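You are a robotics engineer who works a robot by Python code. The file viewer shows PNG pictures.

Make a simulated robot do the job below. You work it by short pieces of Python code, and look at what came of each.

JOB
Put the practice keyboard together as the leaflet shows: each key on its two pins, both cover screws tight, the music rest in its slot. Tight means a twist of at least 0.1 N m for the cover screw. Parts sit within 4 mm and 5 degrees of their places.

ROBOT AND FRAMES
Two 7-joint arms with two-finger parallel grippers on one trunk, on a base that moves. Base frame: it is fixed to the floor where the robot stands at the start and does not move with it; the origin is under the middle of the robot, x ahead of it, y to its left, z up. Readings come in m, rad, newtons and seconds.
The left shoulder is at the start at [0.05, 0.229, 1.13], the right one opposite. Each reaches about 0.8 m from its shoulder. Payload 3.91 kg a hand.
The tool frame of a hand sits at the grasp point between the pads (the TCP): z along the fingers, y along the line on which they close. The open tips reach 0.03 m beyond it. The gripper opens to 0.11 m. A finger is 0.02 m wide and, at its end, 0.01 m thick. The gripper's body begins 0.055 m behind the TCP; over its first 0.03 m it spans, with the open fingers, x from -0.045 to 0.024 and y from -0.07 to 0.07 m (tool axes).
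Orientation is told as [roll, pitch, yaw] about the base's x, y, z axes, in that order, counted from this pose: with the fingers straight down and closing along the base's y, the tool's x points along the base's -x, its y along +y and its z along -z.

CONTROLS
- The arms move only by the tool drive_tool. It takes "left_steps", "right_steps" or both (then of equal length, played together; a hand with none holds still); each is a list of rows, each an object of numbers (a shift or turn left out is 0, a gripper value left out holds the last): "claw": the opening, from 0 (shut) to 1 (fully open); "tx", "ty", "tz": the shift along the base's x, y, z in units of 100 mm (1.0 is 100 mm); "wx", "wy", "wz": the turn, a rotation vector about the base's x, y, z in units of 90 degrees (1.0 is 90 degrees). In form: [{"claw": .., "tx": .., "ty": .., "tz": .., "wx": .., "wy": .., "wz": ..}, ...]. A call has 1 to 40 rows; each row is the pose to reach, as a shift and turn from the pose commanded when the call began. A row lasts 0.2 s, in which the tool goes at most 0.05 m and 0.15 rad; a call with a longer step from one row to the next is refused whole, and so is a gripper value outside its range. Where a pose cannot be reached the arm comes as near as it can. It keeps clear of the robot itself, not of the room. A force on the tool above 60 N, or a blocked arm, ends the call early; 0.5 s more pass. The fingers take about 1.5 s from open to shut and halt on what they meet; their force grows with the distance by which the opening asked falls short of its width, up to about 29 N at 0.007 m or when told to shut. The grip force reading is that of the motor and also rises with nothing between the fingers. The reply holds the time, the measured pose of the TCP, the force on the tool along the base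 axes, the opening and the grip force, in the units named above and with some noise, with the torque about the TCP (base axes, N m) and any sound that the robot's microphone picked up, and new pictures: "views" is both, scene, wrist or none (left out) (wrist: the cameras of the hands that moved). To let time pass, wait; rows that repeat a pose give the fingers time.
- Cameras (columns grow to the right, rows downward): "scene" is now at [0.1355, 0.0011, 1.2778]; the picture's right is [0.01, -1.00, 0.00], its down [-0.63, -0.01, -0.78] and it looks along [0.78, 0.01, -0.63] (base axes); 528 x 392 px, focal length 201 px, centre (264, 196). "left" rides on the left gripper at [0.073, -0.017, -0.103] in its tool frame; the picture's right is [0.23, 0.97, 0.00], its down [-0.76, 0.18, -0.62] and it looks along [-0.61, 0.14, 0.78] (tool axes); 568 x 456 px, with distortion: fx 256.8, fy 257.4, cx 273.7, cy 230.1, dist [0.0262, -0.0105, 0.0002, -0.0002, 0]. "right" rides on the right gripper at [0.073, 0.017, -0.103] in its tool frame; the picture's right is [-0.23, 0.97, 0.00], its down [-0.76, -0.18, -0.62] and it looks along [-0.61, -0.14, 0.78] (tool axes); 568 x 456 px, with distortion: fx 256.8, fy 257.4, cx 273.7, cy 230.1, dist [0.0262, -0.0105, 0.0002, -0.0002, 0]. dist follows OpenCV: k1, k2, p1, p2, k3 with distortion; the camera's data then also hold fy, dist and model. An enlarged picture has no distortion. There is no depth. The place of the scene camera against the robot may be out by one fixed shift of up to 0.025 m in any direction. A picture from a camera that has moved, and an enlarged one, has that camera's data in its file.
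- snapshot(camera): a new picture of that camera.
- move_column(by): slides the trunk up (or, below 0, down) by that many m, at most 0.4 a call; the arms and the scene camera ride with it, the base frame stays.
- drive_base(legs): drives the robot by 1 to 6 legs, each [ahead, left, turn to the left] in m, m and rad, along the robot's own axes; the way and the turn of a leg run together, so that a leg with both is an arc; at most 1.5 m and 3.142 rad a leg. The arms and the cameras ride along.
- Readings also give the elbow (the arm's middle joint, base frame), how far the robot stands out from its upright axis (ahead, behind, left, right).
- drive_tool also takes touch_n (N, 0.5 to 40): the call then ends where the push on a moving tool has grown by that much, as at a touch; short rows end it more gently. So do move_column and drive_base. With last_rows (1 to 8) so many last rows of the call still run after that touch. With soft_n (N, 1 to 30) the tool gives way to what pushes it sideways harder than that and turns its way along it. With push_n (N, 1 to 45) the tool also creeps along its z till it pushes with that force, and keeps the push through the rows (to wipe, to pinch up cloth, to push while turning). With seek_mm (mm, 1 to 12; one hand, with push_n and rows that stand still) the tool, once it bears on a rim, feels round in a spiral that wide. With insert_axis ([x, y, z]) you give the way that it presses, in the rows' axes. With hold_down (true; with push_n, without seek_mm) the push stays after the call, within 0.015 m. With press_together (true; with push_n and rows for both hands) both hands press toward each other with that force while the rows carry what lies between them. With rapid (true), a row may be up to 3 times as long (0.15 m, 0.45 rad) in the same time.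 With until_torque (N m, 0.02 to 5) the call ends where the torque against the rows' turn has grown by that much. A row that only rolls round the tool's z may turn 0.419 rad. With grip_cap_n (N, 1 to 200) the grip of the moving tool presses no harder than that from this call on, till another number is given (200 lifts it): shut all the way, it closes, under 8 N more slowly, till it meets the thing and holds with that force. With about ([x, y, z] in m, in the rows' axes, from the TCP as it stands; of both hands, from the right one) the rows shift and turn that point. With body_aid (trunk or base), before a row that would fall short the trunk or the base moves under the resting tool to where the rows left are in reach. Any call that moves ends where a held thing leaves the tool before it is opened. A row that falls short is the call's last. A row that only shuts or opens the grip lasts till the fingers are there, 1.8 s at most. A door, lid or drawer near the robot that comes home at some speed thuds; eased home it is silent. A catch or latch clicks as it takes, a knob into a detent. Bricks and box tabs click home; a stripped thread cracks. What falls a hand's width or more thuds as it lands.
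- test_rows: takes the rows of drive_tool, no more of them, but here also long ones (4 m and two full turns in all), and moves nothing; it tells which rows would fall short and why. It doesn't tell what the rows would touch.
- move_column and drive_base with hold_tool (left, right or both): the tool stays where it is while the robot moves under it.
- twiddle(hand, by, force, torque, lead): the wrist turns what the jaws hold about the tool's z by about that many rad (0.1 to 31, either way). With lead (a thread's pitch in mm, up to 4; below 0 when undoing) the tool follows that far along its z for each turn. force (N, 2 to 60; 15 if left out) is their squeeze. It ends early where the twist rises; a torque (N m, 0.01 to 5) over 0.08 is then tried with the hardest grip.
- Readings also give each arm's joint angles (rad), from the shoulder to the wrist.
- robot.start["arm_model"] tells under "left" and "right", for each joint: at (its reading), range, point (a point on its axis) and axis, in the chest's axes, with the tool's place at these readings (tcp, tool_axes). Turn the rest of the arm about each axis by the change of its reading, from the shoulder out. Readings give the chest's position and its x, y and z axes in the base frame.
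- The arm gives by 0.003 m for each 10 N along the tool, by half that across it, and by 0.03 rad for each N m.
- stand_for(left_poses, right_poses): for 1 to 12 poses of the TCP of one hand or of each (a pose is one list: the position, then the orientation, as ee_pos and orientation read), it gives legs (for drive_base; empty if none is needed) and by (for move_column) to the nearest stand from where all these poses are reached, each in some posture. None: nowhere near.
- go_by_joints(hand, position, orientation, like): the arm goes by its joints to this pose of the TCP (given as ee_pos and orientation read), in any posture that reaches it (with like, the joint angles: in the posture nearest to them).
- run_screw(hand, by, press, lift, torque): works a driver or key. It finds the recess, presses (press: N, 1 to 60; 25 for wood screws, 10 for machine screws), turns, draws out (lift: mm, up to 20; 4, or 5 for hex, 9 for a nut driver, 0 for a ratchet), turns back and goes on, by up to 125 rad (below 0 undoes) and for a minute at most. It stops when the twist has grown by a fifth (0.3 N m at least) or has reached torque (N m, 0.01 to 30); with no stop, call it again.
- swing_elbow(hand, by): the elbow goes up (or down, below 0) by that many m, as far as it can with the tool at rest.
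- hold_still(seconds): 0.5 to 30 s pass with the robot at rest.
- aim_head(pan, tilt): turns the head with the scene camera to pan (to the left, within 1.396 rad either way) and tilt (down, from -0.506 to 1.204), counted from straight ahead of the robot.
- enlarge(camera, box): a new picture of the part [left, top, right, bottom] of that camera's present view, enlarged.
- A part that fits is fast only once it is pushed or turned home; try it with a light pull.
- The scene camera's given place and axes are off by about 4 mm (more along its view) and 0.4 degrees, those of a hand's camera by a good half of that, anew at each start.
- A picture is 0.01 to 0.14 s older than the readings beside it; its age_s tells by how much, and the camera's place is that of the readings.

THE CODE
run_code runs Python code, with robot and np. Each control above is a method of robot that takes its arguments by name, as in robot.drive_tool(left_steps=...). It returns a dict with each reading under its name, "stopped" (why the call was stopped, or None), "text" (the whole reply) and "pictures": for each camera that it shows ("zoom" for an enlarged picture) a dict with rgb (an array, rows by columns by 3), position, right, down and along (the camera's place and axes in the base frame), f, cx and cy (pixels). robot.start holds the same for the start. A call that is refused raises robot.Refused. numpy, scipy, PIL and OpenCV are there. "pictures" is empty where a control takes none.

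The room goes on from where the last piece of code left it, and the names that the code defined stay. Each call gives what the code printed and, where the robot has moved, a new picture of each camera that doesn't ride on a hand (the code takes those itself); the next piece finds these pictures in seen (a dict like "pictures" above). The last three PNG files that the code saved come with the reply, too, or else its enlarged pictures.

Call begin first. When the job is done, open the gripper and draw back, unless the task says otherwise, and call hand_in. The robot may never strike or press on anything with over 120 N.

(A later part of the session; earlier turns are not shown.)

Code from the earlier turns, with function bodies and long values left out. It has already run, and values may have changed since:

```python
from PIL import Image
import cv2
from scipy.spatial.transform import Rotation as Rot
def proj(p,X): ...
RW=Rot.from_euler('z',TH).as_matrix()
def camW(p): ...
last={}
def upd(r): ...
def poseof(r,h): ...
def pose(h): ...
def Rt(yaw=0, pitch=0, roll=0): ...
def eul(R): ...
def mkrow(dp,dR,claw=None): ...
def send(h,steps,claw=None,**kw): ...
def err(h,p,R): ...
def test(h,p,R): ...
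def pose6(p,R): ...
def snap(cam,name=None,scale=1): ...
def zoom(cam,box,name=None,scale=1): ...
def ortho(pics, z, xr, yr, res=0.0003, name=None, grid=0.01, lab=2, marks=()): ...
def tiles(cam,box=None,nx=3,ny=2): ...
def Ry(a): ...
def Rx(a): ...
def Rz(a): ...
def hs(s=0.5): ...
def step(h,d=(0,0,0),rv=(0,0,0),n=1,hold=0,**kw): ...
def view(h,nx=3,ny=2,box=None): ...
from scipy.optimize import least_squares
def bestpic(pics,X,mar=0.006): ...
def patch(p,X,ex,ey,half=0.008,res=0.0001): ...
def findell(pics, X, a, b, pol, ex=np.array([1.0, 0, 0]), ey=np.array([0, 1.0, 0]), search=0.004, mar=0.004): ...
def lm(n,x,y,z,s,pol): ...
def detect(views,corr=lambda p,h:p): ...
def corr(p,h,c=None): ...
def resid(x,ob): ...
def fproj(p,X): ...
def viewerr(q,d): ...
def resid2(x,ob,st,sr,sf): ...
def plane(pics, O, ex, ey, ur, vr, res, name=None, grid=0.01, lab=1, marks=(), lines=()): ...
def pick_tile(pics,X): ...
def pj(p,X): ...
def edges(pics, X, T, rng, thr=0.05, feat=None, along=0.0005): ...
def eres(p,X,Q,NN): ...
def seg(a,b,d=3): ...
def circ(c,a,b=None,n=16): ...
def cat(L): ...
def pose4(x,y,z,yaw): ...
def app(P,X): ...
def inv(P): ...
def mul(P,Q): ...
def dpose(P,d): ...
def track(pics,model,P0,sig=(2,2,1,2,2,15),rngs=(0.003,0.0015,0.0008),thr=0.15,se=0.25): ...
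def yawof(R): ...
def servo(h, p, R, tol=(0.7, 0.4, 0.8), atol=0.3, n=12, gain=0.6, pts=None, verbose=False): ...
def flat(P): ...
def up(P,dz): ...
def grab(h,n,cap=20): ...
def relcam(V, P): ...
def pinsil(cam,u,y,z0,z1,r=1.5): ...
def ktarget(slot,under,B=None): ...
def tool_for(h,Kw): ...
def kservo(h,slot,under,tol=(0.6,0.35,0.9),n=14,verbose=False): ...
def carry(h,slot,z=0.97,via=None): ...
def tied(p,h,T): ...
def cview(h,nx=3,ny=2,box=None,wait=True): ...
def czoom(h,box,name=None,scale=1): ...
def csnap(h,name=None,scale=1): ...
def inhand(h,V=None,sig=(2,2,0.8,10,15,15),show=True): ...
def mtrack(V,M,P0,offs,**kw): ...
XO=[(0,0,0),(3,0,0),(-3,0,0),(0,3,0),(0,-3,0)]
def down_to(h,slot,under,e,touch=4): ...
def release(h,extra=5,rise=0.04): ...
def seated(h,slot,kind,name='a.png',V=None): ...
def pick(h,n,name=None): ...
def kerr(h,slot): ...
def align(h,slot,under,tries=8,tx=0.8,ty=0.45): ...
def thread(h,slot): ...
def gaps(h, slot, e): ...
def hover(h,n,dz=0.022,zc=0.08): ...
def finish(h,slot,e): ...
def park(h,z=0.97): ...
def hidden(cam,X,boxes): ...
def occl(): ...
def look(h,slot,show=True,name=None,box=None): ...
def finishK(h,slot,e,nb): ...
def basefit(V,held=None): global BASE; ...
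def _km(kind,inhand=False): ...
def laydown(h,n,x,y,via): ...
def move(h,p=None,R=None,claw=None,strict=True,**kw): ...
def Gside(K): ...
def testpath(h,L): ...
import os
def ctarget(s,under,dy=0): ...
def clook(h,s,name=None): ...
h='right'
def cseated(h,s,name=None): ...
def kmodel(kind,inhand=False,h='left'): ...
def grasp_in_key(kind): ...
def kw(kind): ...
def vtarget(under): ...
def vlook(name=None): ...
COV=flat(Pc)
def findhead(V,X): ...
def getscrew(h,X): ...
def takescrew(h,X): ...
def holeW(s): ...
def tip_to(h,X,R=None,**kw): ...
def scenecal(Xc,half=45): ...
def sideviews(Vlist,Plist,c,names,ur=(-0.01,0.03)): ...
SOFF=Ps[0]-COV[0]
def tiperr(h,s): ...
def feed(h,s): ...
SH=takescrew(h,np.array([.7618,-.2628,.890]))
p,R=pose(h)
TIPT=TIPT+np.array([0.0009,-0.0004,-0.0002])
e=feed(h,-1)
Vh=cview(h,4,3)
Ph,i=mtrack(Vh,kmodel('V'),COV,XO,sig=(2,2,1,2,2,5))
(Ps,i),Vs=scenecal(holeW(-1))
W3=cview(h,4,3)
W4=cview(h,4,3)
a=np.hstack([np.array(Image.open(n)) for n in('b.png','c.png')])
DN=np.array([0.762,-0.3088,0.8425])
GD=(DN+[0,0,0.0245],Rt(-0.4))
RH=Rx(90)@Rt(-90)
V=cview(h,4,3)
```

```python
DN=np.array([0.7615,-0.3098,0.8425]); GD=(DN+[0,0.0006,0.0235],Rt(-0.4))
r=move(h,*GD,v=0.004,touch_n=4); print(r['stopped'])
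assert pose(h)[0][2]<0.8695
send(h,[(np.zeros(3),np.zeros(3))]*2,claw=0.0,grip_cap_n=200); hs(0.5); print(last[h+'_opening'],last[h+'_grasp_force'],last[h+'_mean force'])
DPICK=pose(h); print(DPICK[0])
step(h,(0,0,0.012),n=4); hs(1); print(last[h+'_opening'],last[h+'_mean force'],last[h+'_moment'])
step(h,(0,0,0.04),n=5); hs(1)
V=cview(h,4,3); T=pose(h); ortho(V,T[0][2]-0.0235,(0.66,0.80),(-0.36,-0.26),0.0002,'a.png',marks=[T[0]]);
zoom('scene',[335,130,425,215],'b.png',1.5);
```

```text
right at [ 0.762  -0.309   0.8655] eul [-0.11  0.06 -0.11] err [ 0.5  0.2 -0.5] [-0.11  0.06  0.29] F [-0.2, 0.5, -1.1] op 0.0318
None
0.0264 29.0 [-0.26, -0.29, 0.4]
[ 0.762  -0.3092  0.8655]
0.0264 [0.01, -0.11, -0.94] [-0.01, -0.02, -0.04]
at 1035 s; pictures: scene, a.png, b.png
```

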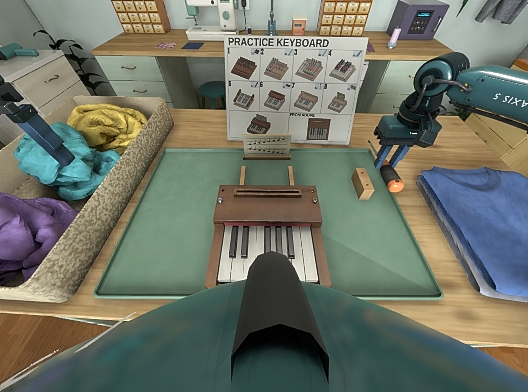

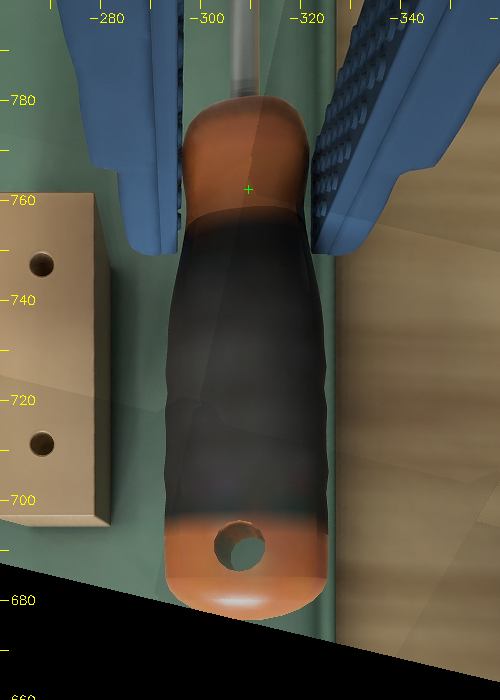

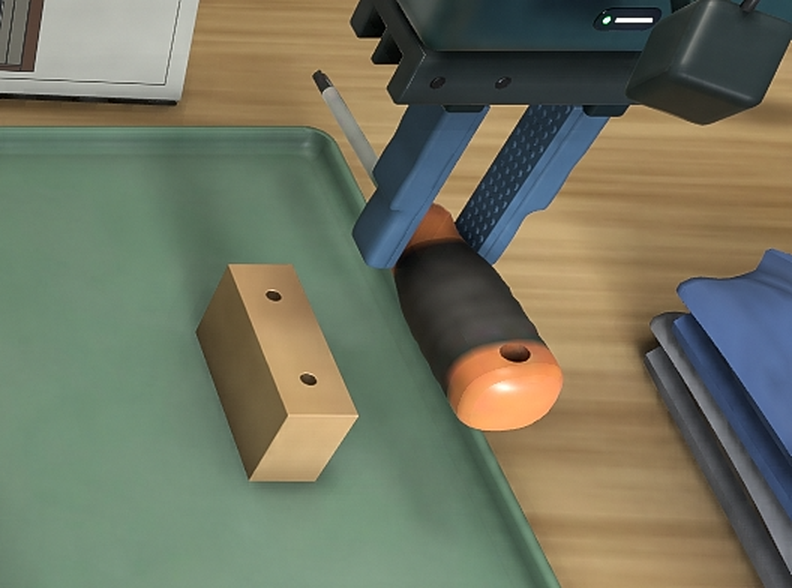

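```python
DR=np.array([0,0,0.023])
N=np.array([0.66,-0.16,1.05]); TR=(N-RH@DR,RH)
p,R=pose(h); move(h,[p[0],p[1],1.04],R,quiet=True)
move(h,[0.68,-0.22,1.06],Rt(-90),w=0.1,quiet=True)
move(h,*TR,w=0.08); print(last['right_elbow'],last['right_opening'],last['right_joint angles'])
move('left',[0.62,0.15,1.20],Rt(180),claw=0.55,quiet=True)
print(testpath('left',[(N+[0,0,0.14],Rt(180)),(N+[0,0,0.052],Rt(180))]))
move('left',N+[0,0,0.14],Rt(180))
V=cview('left',4,3); print(V[0]['position'],last['left_joint angles'])
N=app(pose('right'),DR)
plane(V,np.array([N[0],0,0]),[0,0,1],[0,-1,0],(0.92,1.16),(0.10,0.22),0.00025,'a.png',marks=[N,N+[0,0,0.0865],N-[0,0,0.111]])
S=snap('scene'); uv=proj(S,N)[0]; Z=zoom('scene',[uv[0]-70,uv[1]-75,uv[0]+70,uv[1]+60],'b.png',1.6)
```

```text
right at [ 0.6591 -0.1816  1.0491] eul [ -26.76   89.78 -117.17] err [-0.9  1.4 -0.9] [-0.19  0.1  -0.41] F [0.1, -0.3, -0.7] op 0.0263
[0.6915, -0.5716, 1.0854] 0.0263 [1.018, 1.251, -1.204, 1.838, -0.136, 1.002, -1.698]
every row is in reach
left at [ 0.6605 -0.1597  1.1923] eul [   0.23    0.   -179.97] err [0.5 0.3 2.3] [-0.23 -0.    0.03] F [-0.1, -0.2, -0.1] op 0.0604
[ 0.7358 -0.1436  1.2977] [2.136, -0.372, -1.538, 0.724, -1.077, 1.834, 1.171]
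at 1052 s; pictures: scene, a.png, b.png
```

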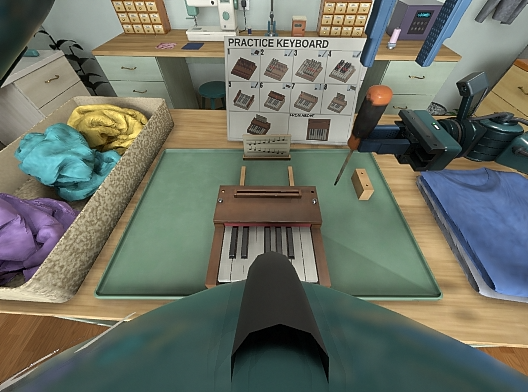

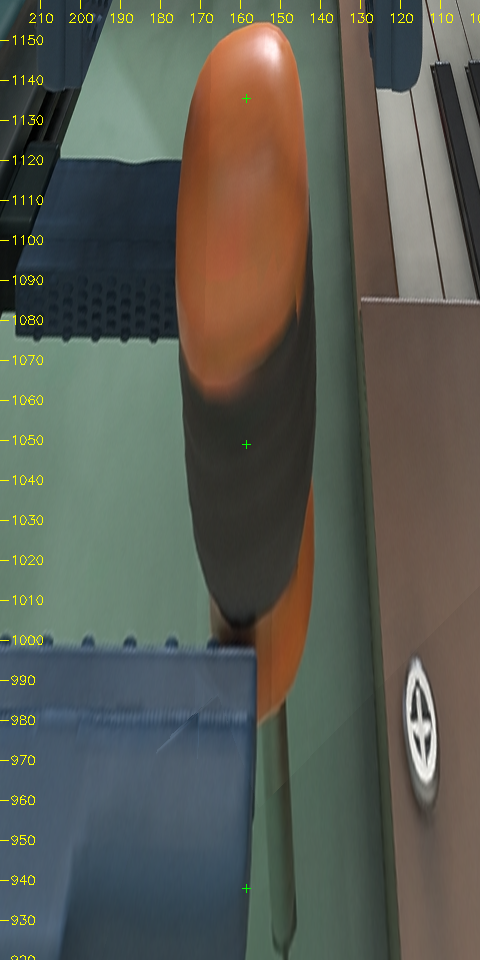

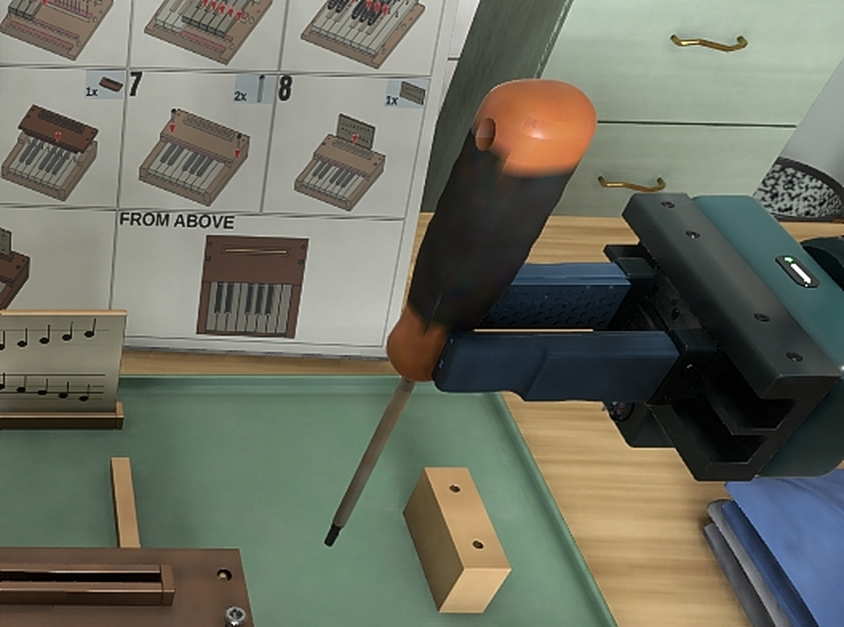

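```python
Va=V
move('left',N+[-0.066,-0.017,0.15],Rt(180),claw=1.0)
Vb=cview('left',4,3); print(Vb[0]['position'])
ortho(Vb,1.12,(N[0]-0.035,N[0]+0.035),(N[1]-0.035,N[1]+0.035),0.0001,'a.png',grid=0.005,marks=[N])
move('left',N+[0.0,0.08,0.15],Rt(180),quiet=True)
print(testpath('left',[(N+[0,0.12,0.1],Rt(270))]))
```

```text
left at [ 0.5929 -0.1759  1.1984] eul [ -0.34  -0.17 179.98] err [-0.  -0.5 -0.7] [ 0.34  0.17 -0.02] F [-0.4, 0.1, 0.5] op 0.1101
[ 0.6693 -0.161   1.3036]
every row is in reach
at 1055 s; pictures: scene, a.png
```

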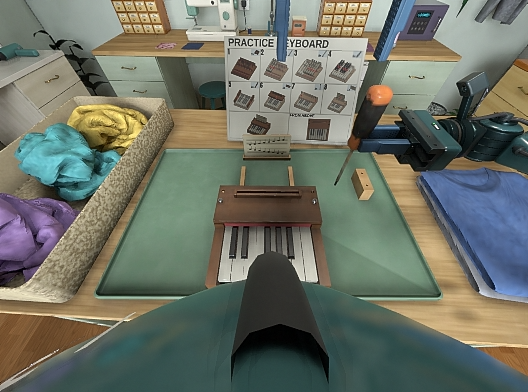

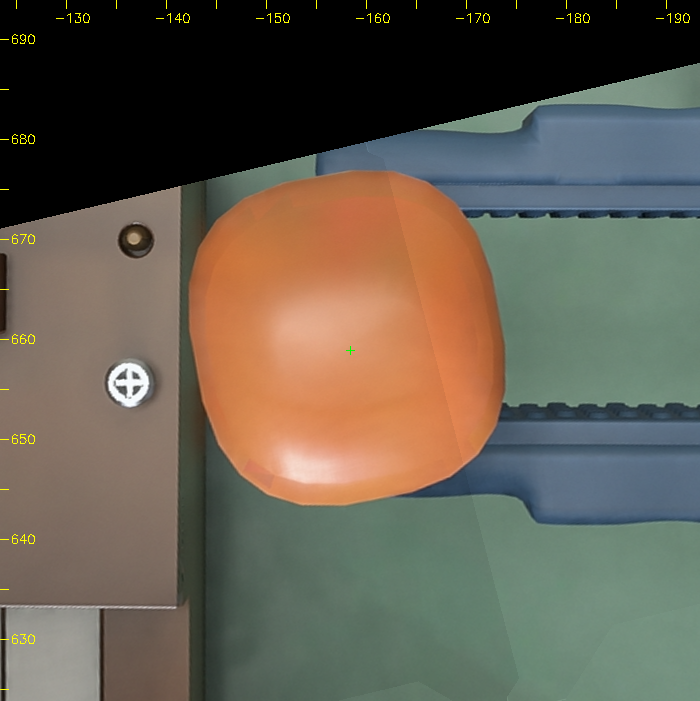

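```python
T=pose('right'); N=app(T,DR); Rn=Rx(-2.6)@T[1]; move('right',N-Rn@DR,Rn,w=0.02)
N=app(pose('right'),DR)
move('left',N+[0.0,0.05,0.15],Rt(190),quiet=True); move('left',N+[0.0,0.03,0.15],Rt(255),quiet=True)
Vc=cview('left',4,3); print(Vc[0]['position'])
move('left',N+[0.03,0.0,0.145],Rt(190),quiet=True)
Vd=cview('left',4,3); print(Vd[0]['position'])
plane(Vc,np.array([0,N[1]+0.004,0]),[0,0,1],[1,0,0],(0.90,1.17),(0.61,0.71),0.00025,'a.png')
plane(Vd,np.array([N[0],0,0]),[0,0,1],[0,-1,0],(0.90,1.17),(0.11,0.21),0.00025,'b.png')
a=np.hstack([np.array(Image.open(n)) for n in('a.png','b.png')]); Image.fromarray(a).save('a.png'); os.remove('b.png'); print(N)
```

```text
right at [ 0.659  -0.1819  1.0493] eul [ -1.6   87.43 -91.79] err [ 0.2 -0.5 -0.9] [ 0.35 -0.02  0.06] F [0.0, 1.3, -1.7] op 0.0263
[ 0.6651 -0.0523  1.3034]
left at [ 0.6776 -0.149   1.1948] eul [  -0.23   -0.11 -147.48] err [-11.4   9.8   1.5] [ 0.17  0.19 22.52] F [0.5, 0.0, -0.3] op 0.1101
time: 1061.9
left_ee_pos: [0.8646, -0.1432, 1.1948]
left_orientation: [-0.004, -0.002, -2.304]
left_ft_force: [0.5, 0.0, -0.3]
left_moment: [-0.02, -0.02, 0.03]
left_opening: 0.1101
left_grasp_force: 0.1
left_joint angles: [2.152, -0.379, -1.609, 0.648, -1.028, 1.843, 1.658]
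left_elbow: [0.6562, 0.0558, 1.2968]
left hand out of reach, approached as far as the arm can: row 8 (row 8: the arm would meet the robot's body; short by 0.002 m and 0.052 rad)
right_ee_pos: [0.8554, -0.1798, 1.0494]
right_orientation: [-0.024, 1.526, -1.328]
right_ft_force: [0.5, 0.1, -0.9]
right_moment: [0.01, -0.01, 0.01]
right_opening: 0.0263
right_grasp_force: 29.2
right_joint angles: [1.044, 1.257, -1.211, 1.847, -0.183, 0.995, -1.653]
right_elbow: [0.6926, -0.5706, 1.0918]
left joints allow a turn about the tool's z of: [4.712, 0.0]
trunk travel left (down, up): [-0.362, 0.141]
robot x, y, heading: [0.4088, -0.1134, 0.272]
stands out: [0.509, 0.295, 0.295, 0.583]
chest position: [0.4076, -0.1135, 1.141]
chest axes: [[0.9634, 0.2681, 0.0], [-0.2681, 0.9634, 0.0], [0.0, 0.0, 1.0]]
head pan, tilt: [0.0, 0.899]
Traceback (most recent call last):
  File "code93", line 6, in <module>
    move('left',N+[0.03,0.0,0.145],Rt(190),quiet=True)
    ~~~~^^^^^^^^^^^^^^^^^^^^^^^^^^^^^^^^^^^^^^^^^^^^^^
  File "code61", line 8, in move
    print(r['text']); raise RuntimeError('move fell short')
                      ^^^^^^^^^^^^^^^^^^^^^^^^^^^^^^^^^^^^^
RuntimeError: move fell short
at 1062 s; pictures: scene, 2958_zoom.png, 2959_zoom.png, 2960_zoom.png
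```

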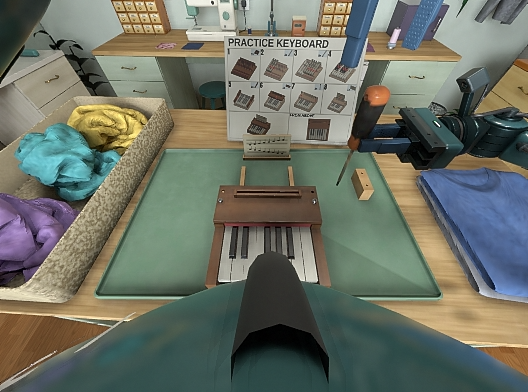

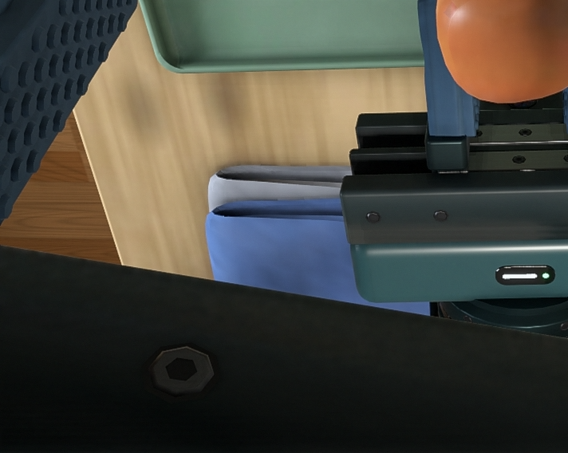

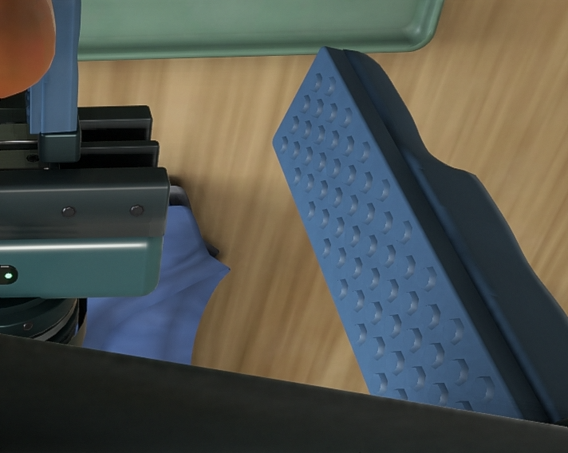

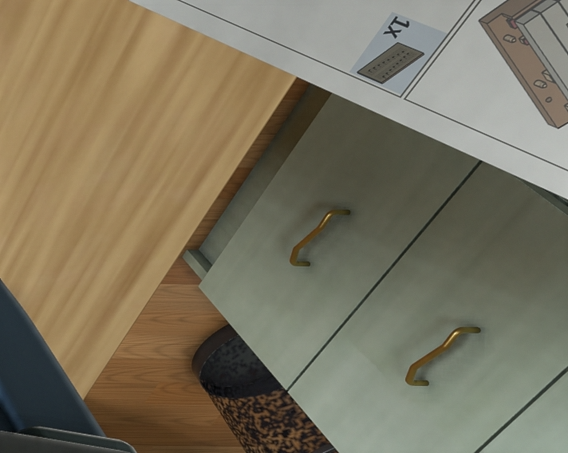

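```python
move('left',[0.66,0.02,1.215],Rt(215),quiet=True)
T=pose('right'); move('right',T[0]+[0,0.11,0.008],T[1],v=0.015)
N=app(pose('right'),DR); print(N)
move('left',N+[0.0,0.04,0.15],Rt(250),quiet=True)
Vc=cview('left',4,3); print(Vc[0]['position'])
move('left',N+[0.04,0.0,0.145],Rt(190),quiet=True)
Vd=cview('left',4,3); print(Vd[0]['position'])
plane(Vc,np.array([0,N[1]+0.004,0]),[0,0,1],[1,0,0],(0.91,1.18),(0.61,0.71),0.00025,'a.png')
plane(Vd,np.array([N[0],0,0]),[0,0,1],[0,-1,0],(0.91,1.18),(0.0,0.10),0.00025,'b.png')
a=np.hstack([np.array(Image.open(n)) for n in('a.png','b.png')]); Image.fromarray(a).save('a.png'); os.remove('b.png')
```

```text
right at [ 0.6604 -0.0729  1.0579] eul [ -1.78  87.43 -91.96] err [ 1.4 -1.   0.6] [0.   0.02 0.06] F [-0.3, -0.6, 0.0] op 0.0263
[ 0.6605 -0.0499  1.0569]
[0.67   0.0662 1.3121]
[ 0.7752 -0.0223  1.3071]
at 1072 s; pictures: scene, a.png
```

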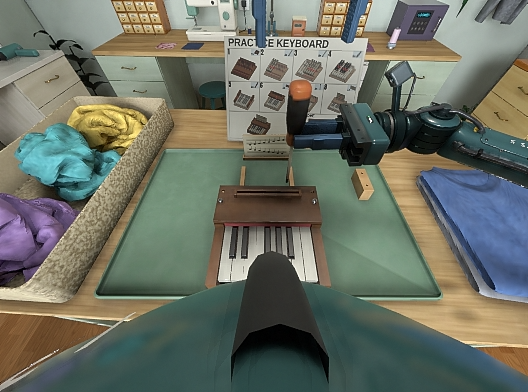

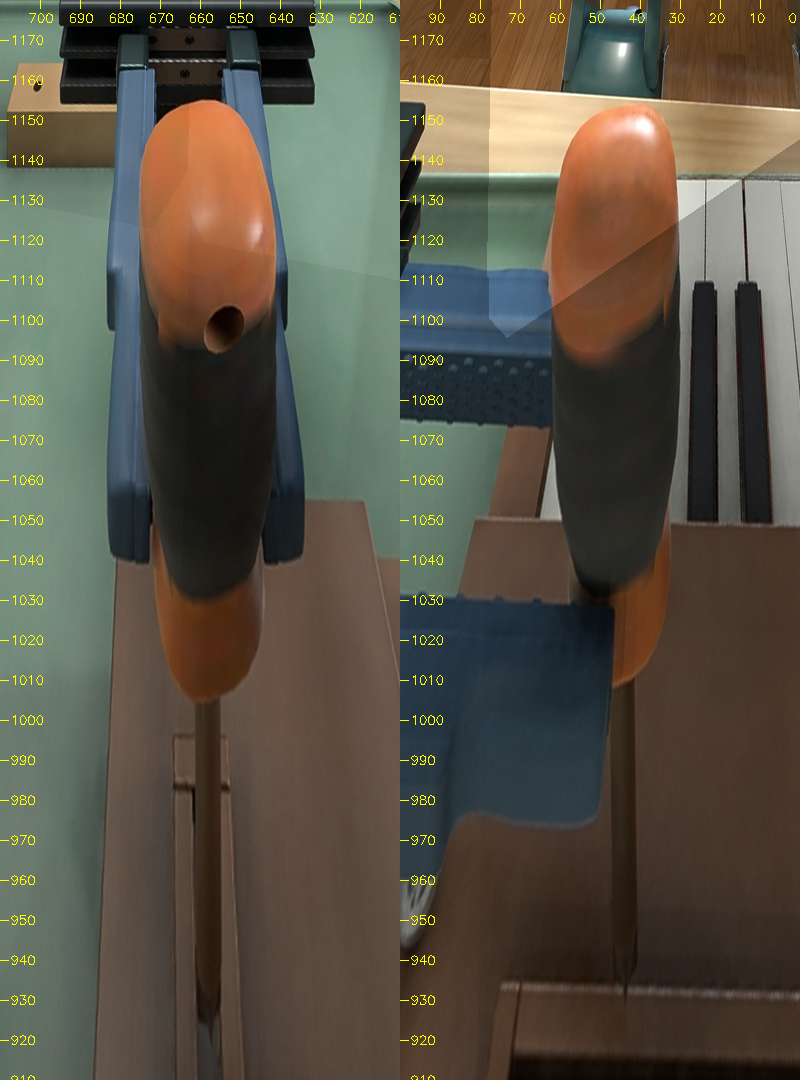

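```python
GL=(np.array([0.6583,-0.0463,1.107]),Rx(0.6)@Rt(190))
move('left',*up(GL,0.085),claw=50/110,quiet=True)
Ve=cview('left',4,3); print(Ve[0]['position'])
r=move('left',*GL,v=0.008,touch_n=4); assert not r['stopped']
print(servo('left',*GL,tol=(0.4,0.6,1.5),atol=0.2,n=14))
send('left',[(np.zeros(3),np.zeros(3))]*2,claw=0.0,grip_cap_n=200); hs(0.5)
print(last['left_opening'],last['left_grasp_force'],last['left_mean force'],last['right_mean force'],last['right_opening'])
HAND_L=pose('left'); HAND_R=pose('right')
uv=proj(snap('scene'),N)[0]; zoom('scene',[uv[0]-70,uv[1]-75,uv[0]+70,uv[1]+70],'a.png',1.8); csnap('left','b.png',1.2);
```

```text
left at [ 0.6555 -0.0453  1.1944] eul [  -0.23    0.23 -170.05] err [-2.8  1.   2.4] [-0.33 -0.19 -0.05] F [0.1, -0.4, 0.2] op 0.0768
[ 0.7269 -0.0179  1.3008]
left at [ 0.6588 -0.0472  1.104 ] eul [  -0.69    0.4  -170.17] err [ 0.5 -0.9 -3. ] [ 0.15 -0.28 -0.17] F [0.0, -0.2, -0.3] op 0.0497
(np.False_, 14, array([[0.2386, 0.4873, 0.1   ]]))
0.0293 29.3 [0.17, 1.32, -0.28] [0.48, -0.97, -1.08] 0.0263
at 1087 s; pictures: scene, a.png, b.png
```

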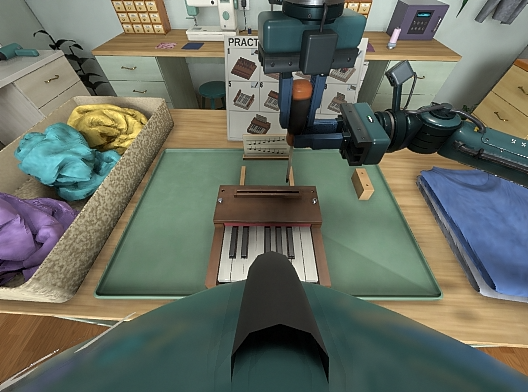

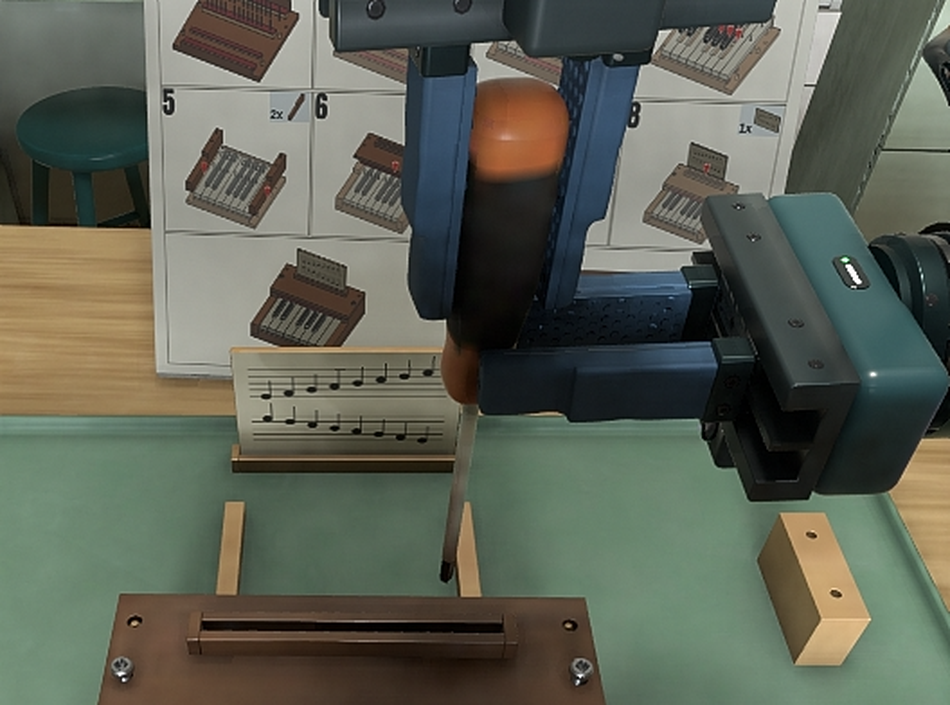

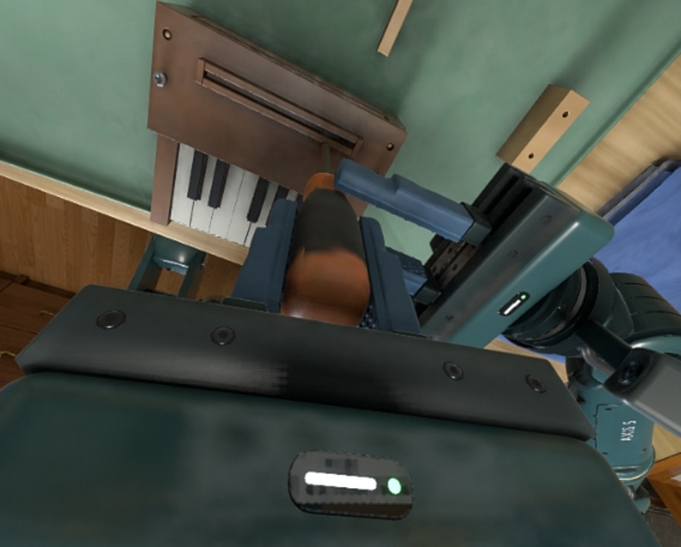

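```python
send('right',[(np.zeros(3),np.zeros(3))]*3,claw=0.45); hs(0.5); step('right',(0,-0.06,0),n=5,claw=1.0)
print(last['left_opening'],last['left_mean force'] if 'left_mean force' in last else '')
T=pose('right'); move('right',[0.66,-0.135,1.02],RH,quiet=True)
DT=np.array([0,0,0.172])
obsT=[]; ims=[]
for yaw in (190,100,10):
    move('left',[0.655,0.0,1.17],Rt(yaw),w=0.12,quiet=True); hs()
    T=pose('left'); X=app(T,DT)
    q=csnap('right'); uv=proj(q,X)[0]; z=czoom('right',[uv[0]-47,uv[1]-38,uv[0]+47,uv[1]+38])
    S=snap('scene'); uv=proj(S,X+SOFF)[0]; zs=zoom('scene',[uv[0]-44,uv[1]-33,uv[0]+44,uv[1]+33])
    obsT.append((T,z,zs))
    a=z['rgb'][118:338,184:384].copy(); b=zs['rgb'][86:306,164:364].copy(); ims.append(np.vstack([a,b]))
    print(z['rgb'].shape,zs['rgb'].shape,proj(z,X),proj(zs,X))
im=cv2.resize(np.hstack(ims),None,fx=2,fy=2,interpolation=cv2.INTER_CUBIC); Image.fromarray(im).save('a.png')
```

```text
0.0293 
(453, 568, 3) (392, 528, 3) [[287.5804 228.691 ]] [[256.3703 209.0478]]
(453, 568, 3) (392, 528, 3) [[285.1554 230.2287]] [[255.3875 209.7929]]
(453, 568, 3) (392, 528, 3) [[288.4418 226.2301]] [[257.6874 213.1543]]
at 1101 s; pictures: scene, a.png
```

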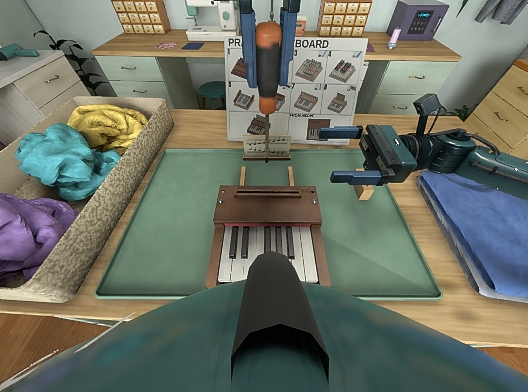

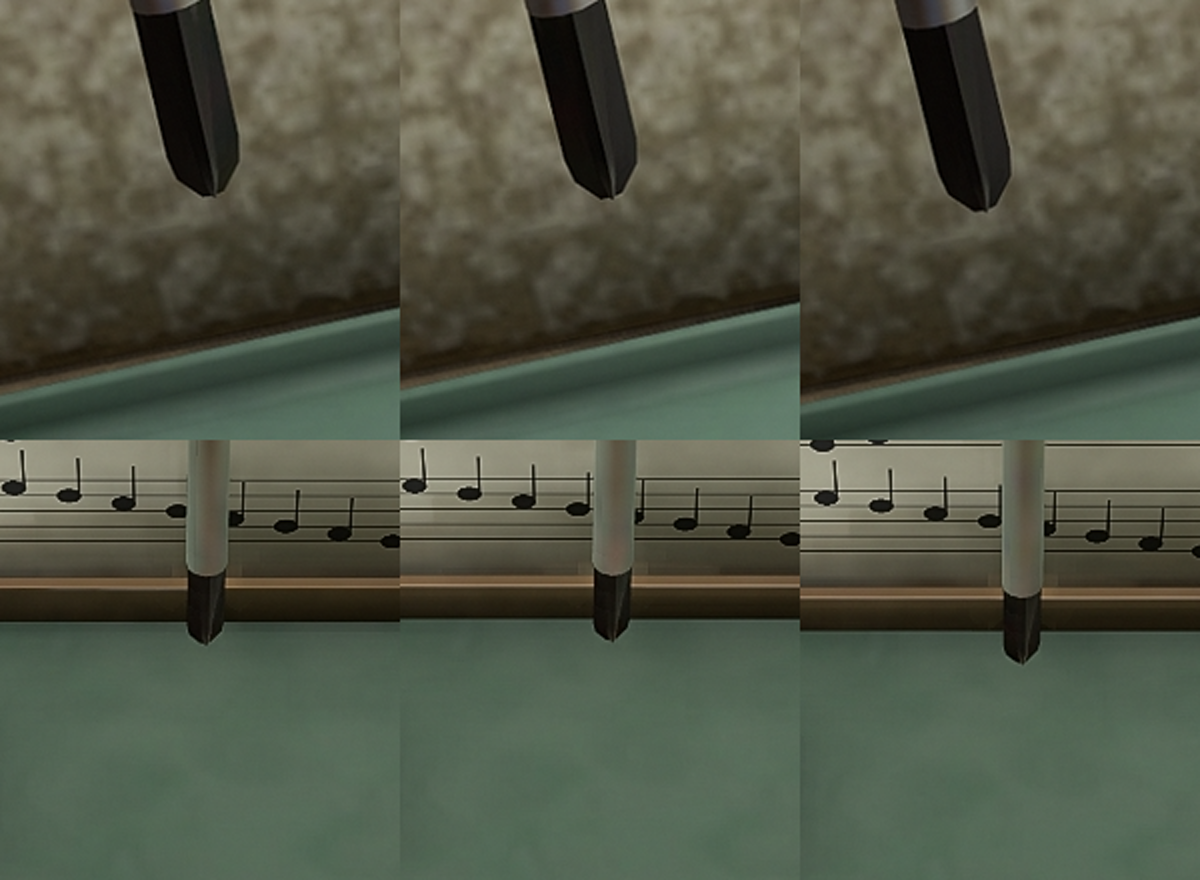

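```python
uvR=[(290,216.5),(289,217.5),(276,224)]; uvS=[(267,188.5),(270.5,187),(275,198)]
def f(x):
    out=[]
    for (T,z,zs),a,b in zip(obsT,uvR,uvS):
        X=app(T,x[:3]/1000)
        out+=list((proj(z,X+x[3:6]/1000)[0]-a)/z['f']*np.linalg.norm(X-z['position'])*1000/0.4)
        out+=list((proj(zs,X+SOFF+x[6:9]/1000)[0]-b)/zs['f']*np.linalg.norm(X-zs['position'])*1000/0.4)
    return np.r_[out,x[3:6]/1.0,x[6:9]/3]
s=least_squares(f,np.r_[0,0,172,np.zeros(6)]); print(s.x.round(2),(f(s.x)[:12]*0.4).round(2)); DT=s.x[:3]/1000
print(last['left_joint angles'],[l for l in last['text'].split('\n') if 'allow' in l])
```

```text
[  1.21  -1.17 170.27  -0.4   -0.04  -0.04   0.41  -0.45   0.28] [-0.2  -0.31 -0.5  -0.11 -0.04  0.68  0.42  0.51  0.3  -0.39  0.07 -0.39]
[2.058, 0.215, -1.496, 1.463, -1.105, 1.792, -1.651] []
at 1101 s; pictures: none, as the robot has not moved
```

```python
HEAD={1:np.array([-0.0008,0.1048,0.0089]),-1:np.array([0.0010,-0.1044,0.0087])}
def dtip(s,dz,yaw=100,**kw):
    R=Rt(yaw); return move('left',app(COV,HEAD[s]+[0,0,dz])-R@DT,R,**kw)
def dview(s,name='a.png',cam='left'):
    hs()
    (Ps,i),Vs=scenecal(holeW(s)); Vh=cview(cam); Ph,j=mtrack(Vh,kmodel('V'),COV,XO,sig=(2,2,1,2,2,5))
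    uv=proj(csnap(cam),app(Ph,HEAD[s]))[0]; Vh=[czoom(cam,[max(0,uv[0]-47),max(0,uv[1]-38),max(0,uv[0]-47)+94,max(0,uv[1]-38)+76])]
    ims=[]
    for V,P in((Vh,Ph),(Vs,Ps)):
        c=HEAD[s]; ortho(relcam(V,P),c[2],(-0.018,0.018),(c[1]-0.018,c[1]+0.018),0.00008,'t.png',grid=0.002,lab=5,marks=[c]); ims.append(np.array(Image.open('t.png')))
    os.remove('t.png'); Image.fromarray(np.hstack(ims)).save(name)
    print('cams',relcam(Vh,Ph)[0]['position'],relcam(Vs,Ps)[0]['position'],j['n'],i['n'],'cover shift',((Ph[0]-COV[0])*1000).round(1),((Ps[0]-COV[0]-SOFF)*1000).round(1))
    if cam=='left':
        e=(app(inv(Ph),app(pose('left'),DT))-HEAD[s])*1000; print('tip by hand cam',e.round(2)); return e
move('left',[0.645,0.05,1.15],Rt(100),quiet=True)
move('right',[0.66,-0.20,1.03],RH,quiet=True)
dtip(1,0.03,quiet=True); dtip(1,0.007,v=0.005)
e=dview(1)
```

```text
left at [0.638  0.1011 1.0835] eul [  0.06   0.11 100.04] err [ 0.1 -1.8  0.5] [-0.12  0.04  0.04] F [-0.5, -0.1, -0.7] op 0.0293
cams [0.026  0.033  0.2942] [-0.2653  0.0044  0.3642] 111 260 cover shift [ 0.8 -0.1 -1.3] [-0.1 -0.1  0.1]
tip by hand cam [-0.96 -2.05  9.1 ]
at 1109 s; pictures: scene, a.png
```

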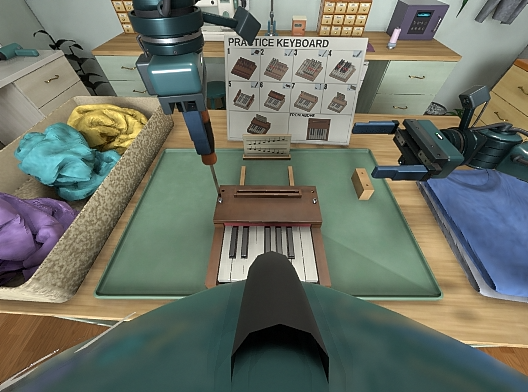

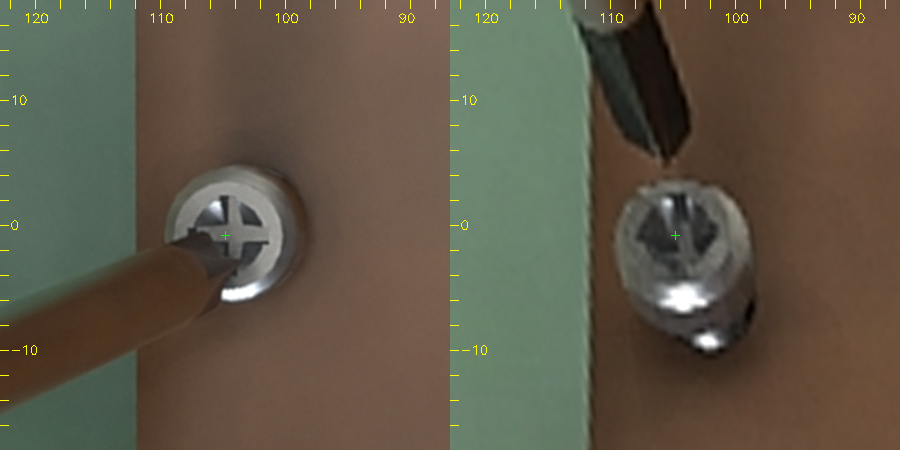

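```python
HEAD[1]=np.array([-0.0007,0.1045,0.0089])
def derr(s):
    V=cview('left'); P,j=mtrack(V,kmodel('V'),COV,XO,sig=(2,2,1,2,2,5))
    e=(app(inv(P),app(pose('left'),DT))-HEAD[s])*1000; print('tip',e.round(2),j['n'],eul(pose('left')[1]).round(2)); return e
def dcentre(s,z=5.5):
    e=derr(s)
    for k in range(8):
        if np.hypot(e[0],e[1])<0.8 and 3.5<e[2]<8: break
        step('left',np.array([-e[0],-e[1],z-e[2]])/1000*0.7,n=3); e=derr(s)
    return e
e=dcentre(1)
r=upd(robot.run_screw(hand='left',by=20,press=10,lift=4,torque=0.25)); print(r['text'])
e=dview(1)
```

```text
tip [-1.06 -1.76  9.1 ] 108 [  0.06   0.11 100.04]
tip [ 0.08 -0.65  6.49] 111 [  0.06   0.11 100.04]
time: 1164.9
left_ee_pos: [0.7605, 0.0897, 1.0743]
left_orientation: [0.007, -0.009, -0.325]
left_ft_force: [-0.3, 0.3, -0.6]
left_moment: [0.04, -0.03, 0.02]
left_opening: 0.0293
left_grasp_force: 29.6
left_joint angles: [1.745, 0.583, -1.367, 1.913, -1.339, 1.798, -2.368]
left_elbow: [0.6051, 0.339, 1.194]
right_ee_pos: [0.8612, -0.1969, 1.0317]
right_orientation: [-0.71, 1.569, -2.009]
right_ft_force: [0.1, -1.2, 0.4]
right_moment: [0.02, -0.06, 0.03]
right_opening: 0.1095
right_grasp_force: 0.0
right_joint angles: [0.941, 1.258, -1.164, 1.791, -0.14, 1.068, -1.742]
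right_elbow: [0.6878, -0.5727, 1.0797]
trunk travel left (down, up): [-0.361, 0.142]
robot x, y, heading: [0.4088, -0.1133, 0.272]
stands out: [0.483, 0.295, 0.446, 0.583]
chest position: [0.4075, -0.1145, 1.1401]
chest axes: [[0.9634, 0.2681, 0.0], [-0.2681, 0.9634, 0.0], [0.0, 0.0, 1.0]]
head pan, tilt: [0.0, 0.899]
turned: 6.685
cams [-0.0734  0.1342  0.2827] [-0.2654  0.0044  0.364 ] 173 256 cover shift [ 0.9  1.1 -0.3] [-0.1 -0.2  0.1]
tip by hand cam [-0.39  0.21 -1.58]
at 1166 s; pictures: scene, a.png
```

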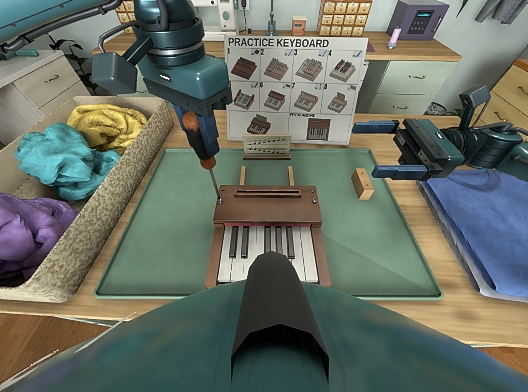

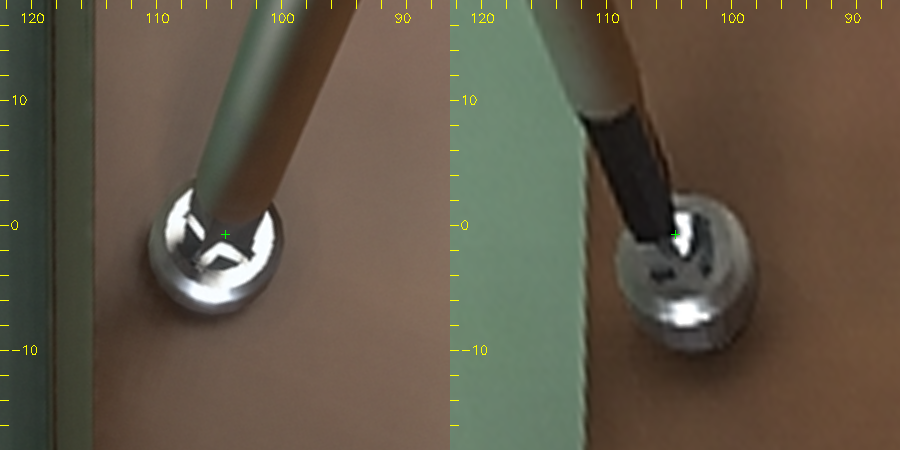

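```python
def brief(r):
    keep=[l for l in r['text'].split('\n') if not l.startswith(('right_','trunk','robot x','stands','chest','head pan','left_elbow','left_joint'))]
    print(' | '.join(keep))
for k in range(2):
    r=upd(robot.run_screw(hand='left',by=60,press=10,lift=4,torque=0.25)); brief(r)
    if r['stopped']: break
e=dview(1)
```

```text
time: 1219.0 | left_ee_pos: [0.7609, 0.0911, 1.0698] | left_orientation: [0.001, -0.012, 0.018] | left_ft_force: [-1.5, 0.0, -0.2] | left_moment: [-0.02, 0.02, -0.01] | left_opening: 0.0293 | left_grasp_force: 29.3 | turned: 19.076
time: 1229.6 | left_ee_pos: [0.76, 0.0905, 1.0659] | left_orientation: [0.007, 0.001, 2.782] | left_ft_force: [0.9, 1.0, -1.0] | left_moment: [-0.02, 0.05, -0.03] | left_opening: 0.0293 | left_grasp_force: 29.1 | turned: 1.623 | stopped: the twist has grown
cams [0.0697 0.0752 0.2751] [-0.2653  0.004   0.3645] 169 255 cover shift [ 0.1  1.  -0.3] [-0.1 -0.1  0.1]
tip by hand cam [ 0.77  0.75 -9.82]
at 1231 s; pictures: scene, a.png
```

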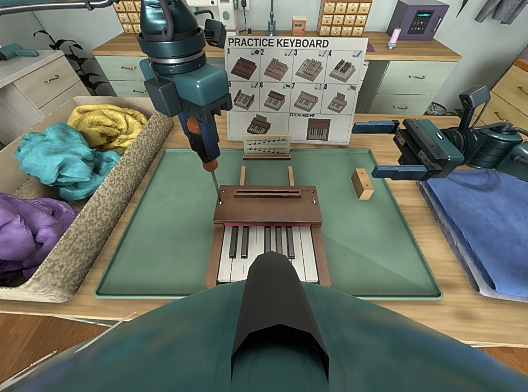

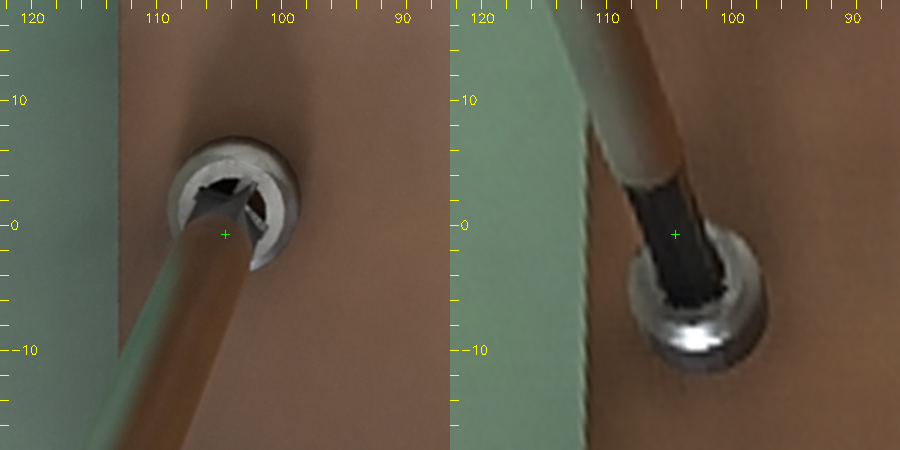

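```python
def torquecheck(maxdeg=30,lim=0.17):
    T=pose('left'); ab=list(map(float,RW@T[1]@DT)); ax=T[1][:,2]
    m0=np.mean([hs()['left_moment'] for _ in range(3)],0); print('m0',m0)
    tot=0
    while tot<maxdeg:
        rows=[mkrow(np.zeros(3),Rot.from_rotvec(ax*np.radians(a)).as_matrix()) for a in(1,2,3,3,3)]
        r=upd(robot.drive_tool(left_steps=rows,push_n=10,about=ab)); tot+=3
        m=r['left_moment'][2]-m0[2]
        print(tot,'yaw',eul(pose('left')[1])[2].round(1),'Mz',round(m,3),'F',r['left_ft_force'],r['stopped'],[l for l in r['text'].split('\n') if 'sound' in l])
        if abs(m)>lim or r['stopped']: break
torquecheck()
```

```text
m0 [-0.0267  0.0667 -0.0033]
3 yaw 141.7 Mz 0.233 F [-0.9, 0.2, 10.4] None []
at 1233 s; pictures: scene
```

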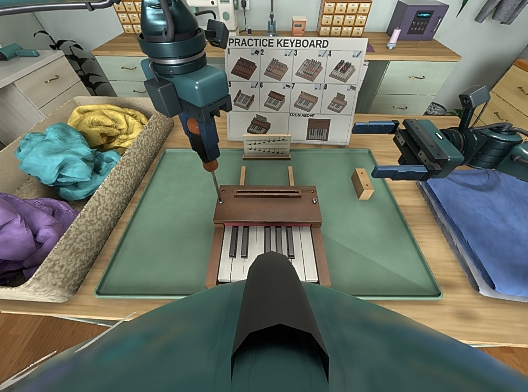

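```python
def unload(deg=2):
    step('left',(0,0,0.0015),(0,0,deg),n=3); hs(); print(last['left_moment'],last['left_mean force'])
    step('left',(0,0,0.012),n=6); step('left',(0,0,0.02),n=3); print(last['left_opening'],last['left_ft_force'])
unload()
move('right',[0.66,-0.33,1.04],RH,quiet=True)
dtip(-1,0.035,quiet=True); dtip(-1,0.008,v=0.005)
e=dview(-1)
```

```text
[-0.01, 0.19, -0.03] [-1.25, 0.1, 6.3]
0.0293 [0.0, 0.1, -0.8]
left at [ 0.637  -0.1059  1.0849] eul [  0.34   0.   100.15] err [-1.1  0.5  1.1] [-0.06  0.34  0.15] F [0.7, 0.7, -1.0] op 0.0293
cams [ 0.0296 -0.1734  0.2949] [-0.2653  0.0038  0.3652] 132 247 cover shift [-0.6 -0.3 -0.7] [-0.1 -0.1  0. ]
tip by hand cam [-0.96  0.6  10.11]
at 1244 s; pictures: scene, a.png
```

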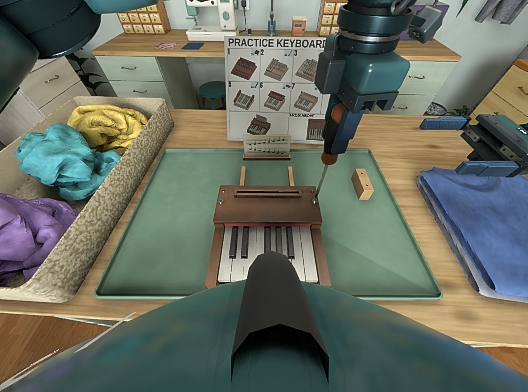

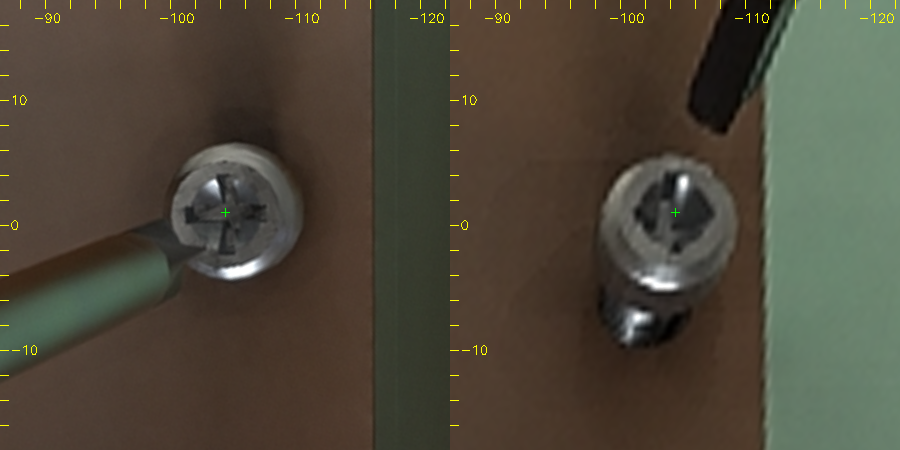

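```python
DT=DT+pose('left')[1].T@np.array([-0.0006,-0.0013,0]); print(DT)
e=dcentre(-1)
for k in range(4):
    r=upd(robot.run_screw(hand='left',by=60,press=10,lift=4,torque=0.25)); brief(r)
    if r['stopped'] or 'amiss' in r['text']: break
e=dview(-1)
```

```text
[ 0.0024 -0.0003  0.1703]
tip [-1.57 -0.73 10.13] 136 [  0.34   0.   100.15]
tip [-0.41  0.34  7.27] 137 [  0.34   0.   100.15]
time: 1304.6 | left_ee_pos: [0.8161, -0.1117, 1.0736] | left_orientation: [-0.004, -0.009, -0.328] | left_ft_force: [0.2, -0.2, -0.8] | left_moment: [0.0, -0.01, -0.03] | left_opening: 0.0293 | left_grasp_force: 28.7 | turned: 6.685
time: 1357.7 | left_ee_pos: [0.8155, -0.1109, 1.0667] | left_orientation: [-0.003, 0.002, 1.211] | left_ft_force: [0.5, -1.1, -0.5] | left_moment: [0.02, -0.04, 0.01] | left_opening: 0.0293 | left_grasp_force: 29.1 | turned: 20.822 | stopped: the twist has grown
cams [-0.0302 -0.1727  0.2762] [-0.2654  0.0038  0.3612] 118 245 cover shift [-0.6  1.1 -0.3] [-0.  -0.1 -0. ]
tip by hand cam [-0.54 -1.26 -8.76]
at 1359 s; pictures: scene, a.png
```

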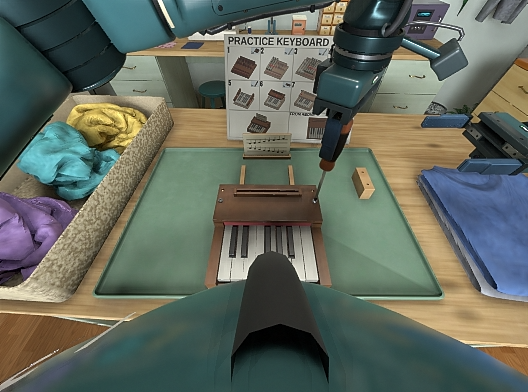

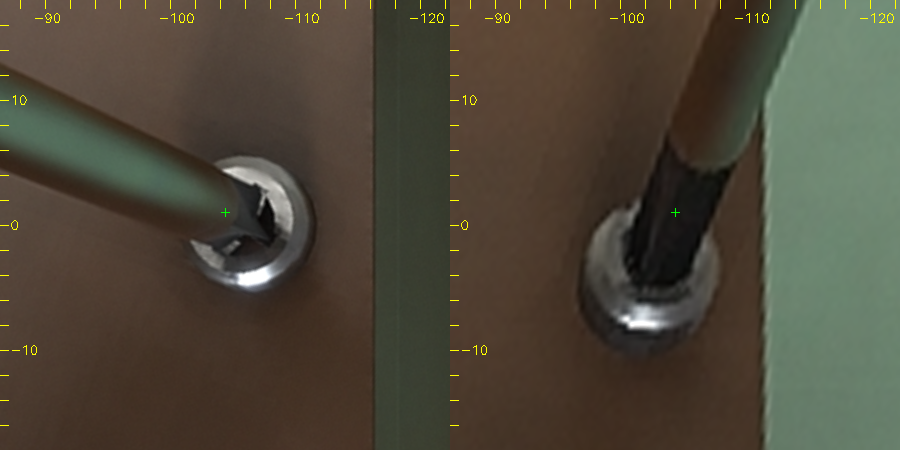

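```python
torquecheck()
unload()
move('left',[0.655,-0.02,1.15],Rt(100),quiet=True)
c=proj(snap('scene'),COV[0]+SOFF)[0]; zoom('scene',[c[0]-66,c[1]-40,c[0]+66,c[1]+58],'a.png',2);
```

```text
m0 [-0.0333  0.0067  0.    ]
3 yaw 51.1 Mz 0.2 F [-0.4, 1.2, 8.6] None []
[0.01, 0.02, 0.01] [-0.17, -0.12, 6.08]
0.0293 [-1.3, 0.9, -1.4]
at 1368 s; pictures: scene, a.png
```

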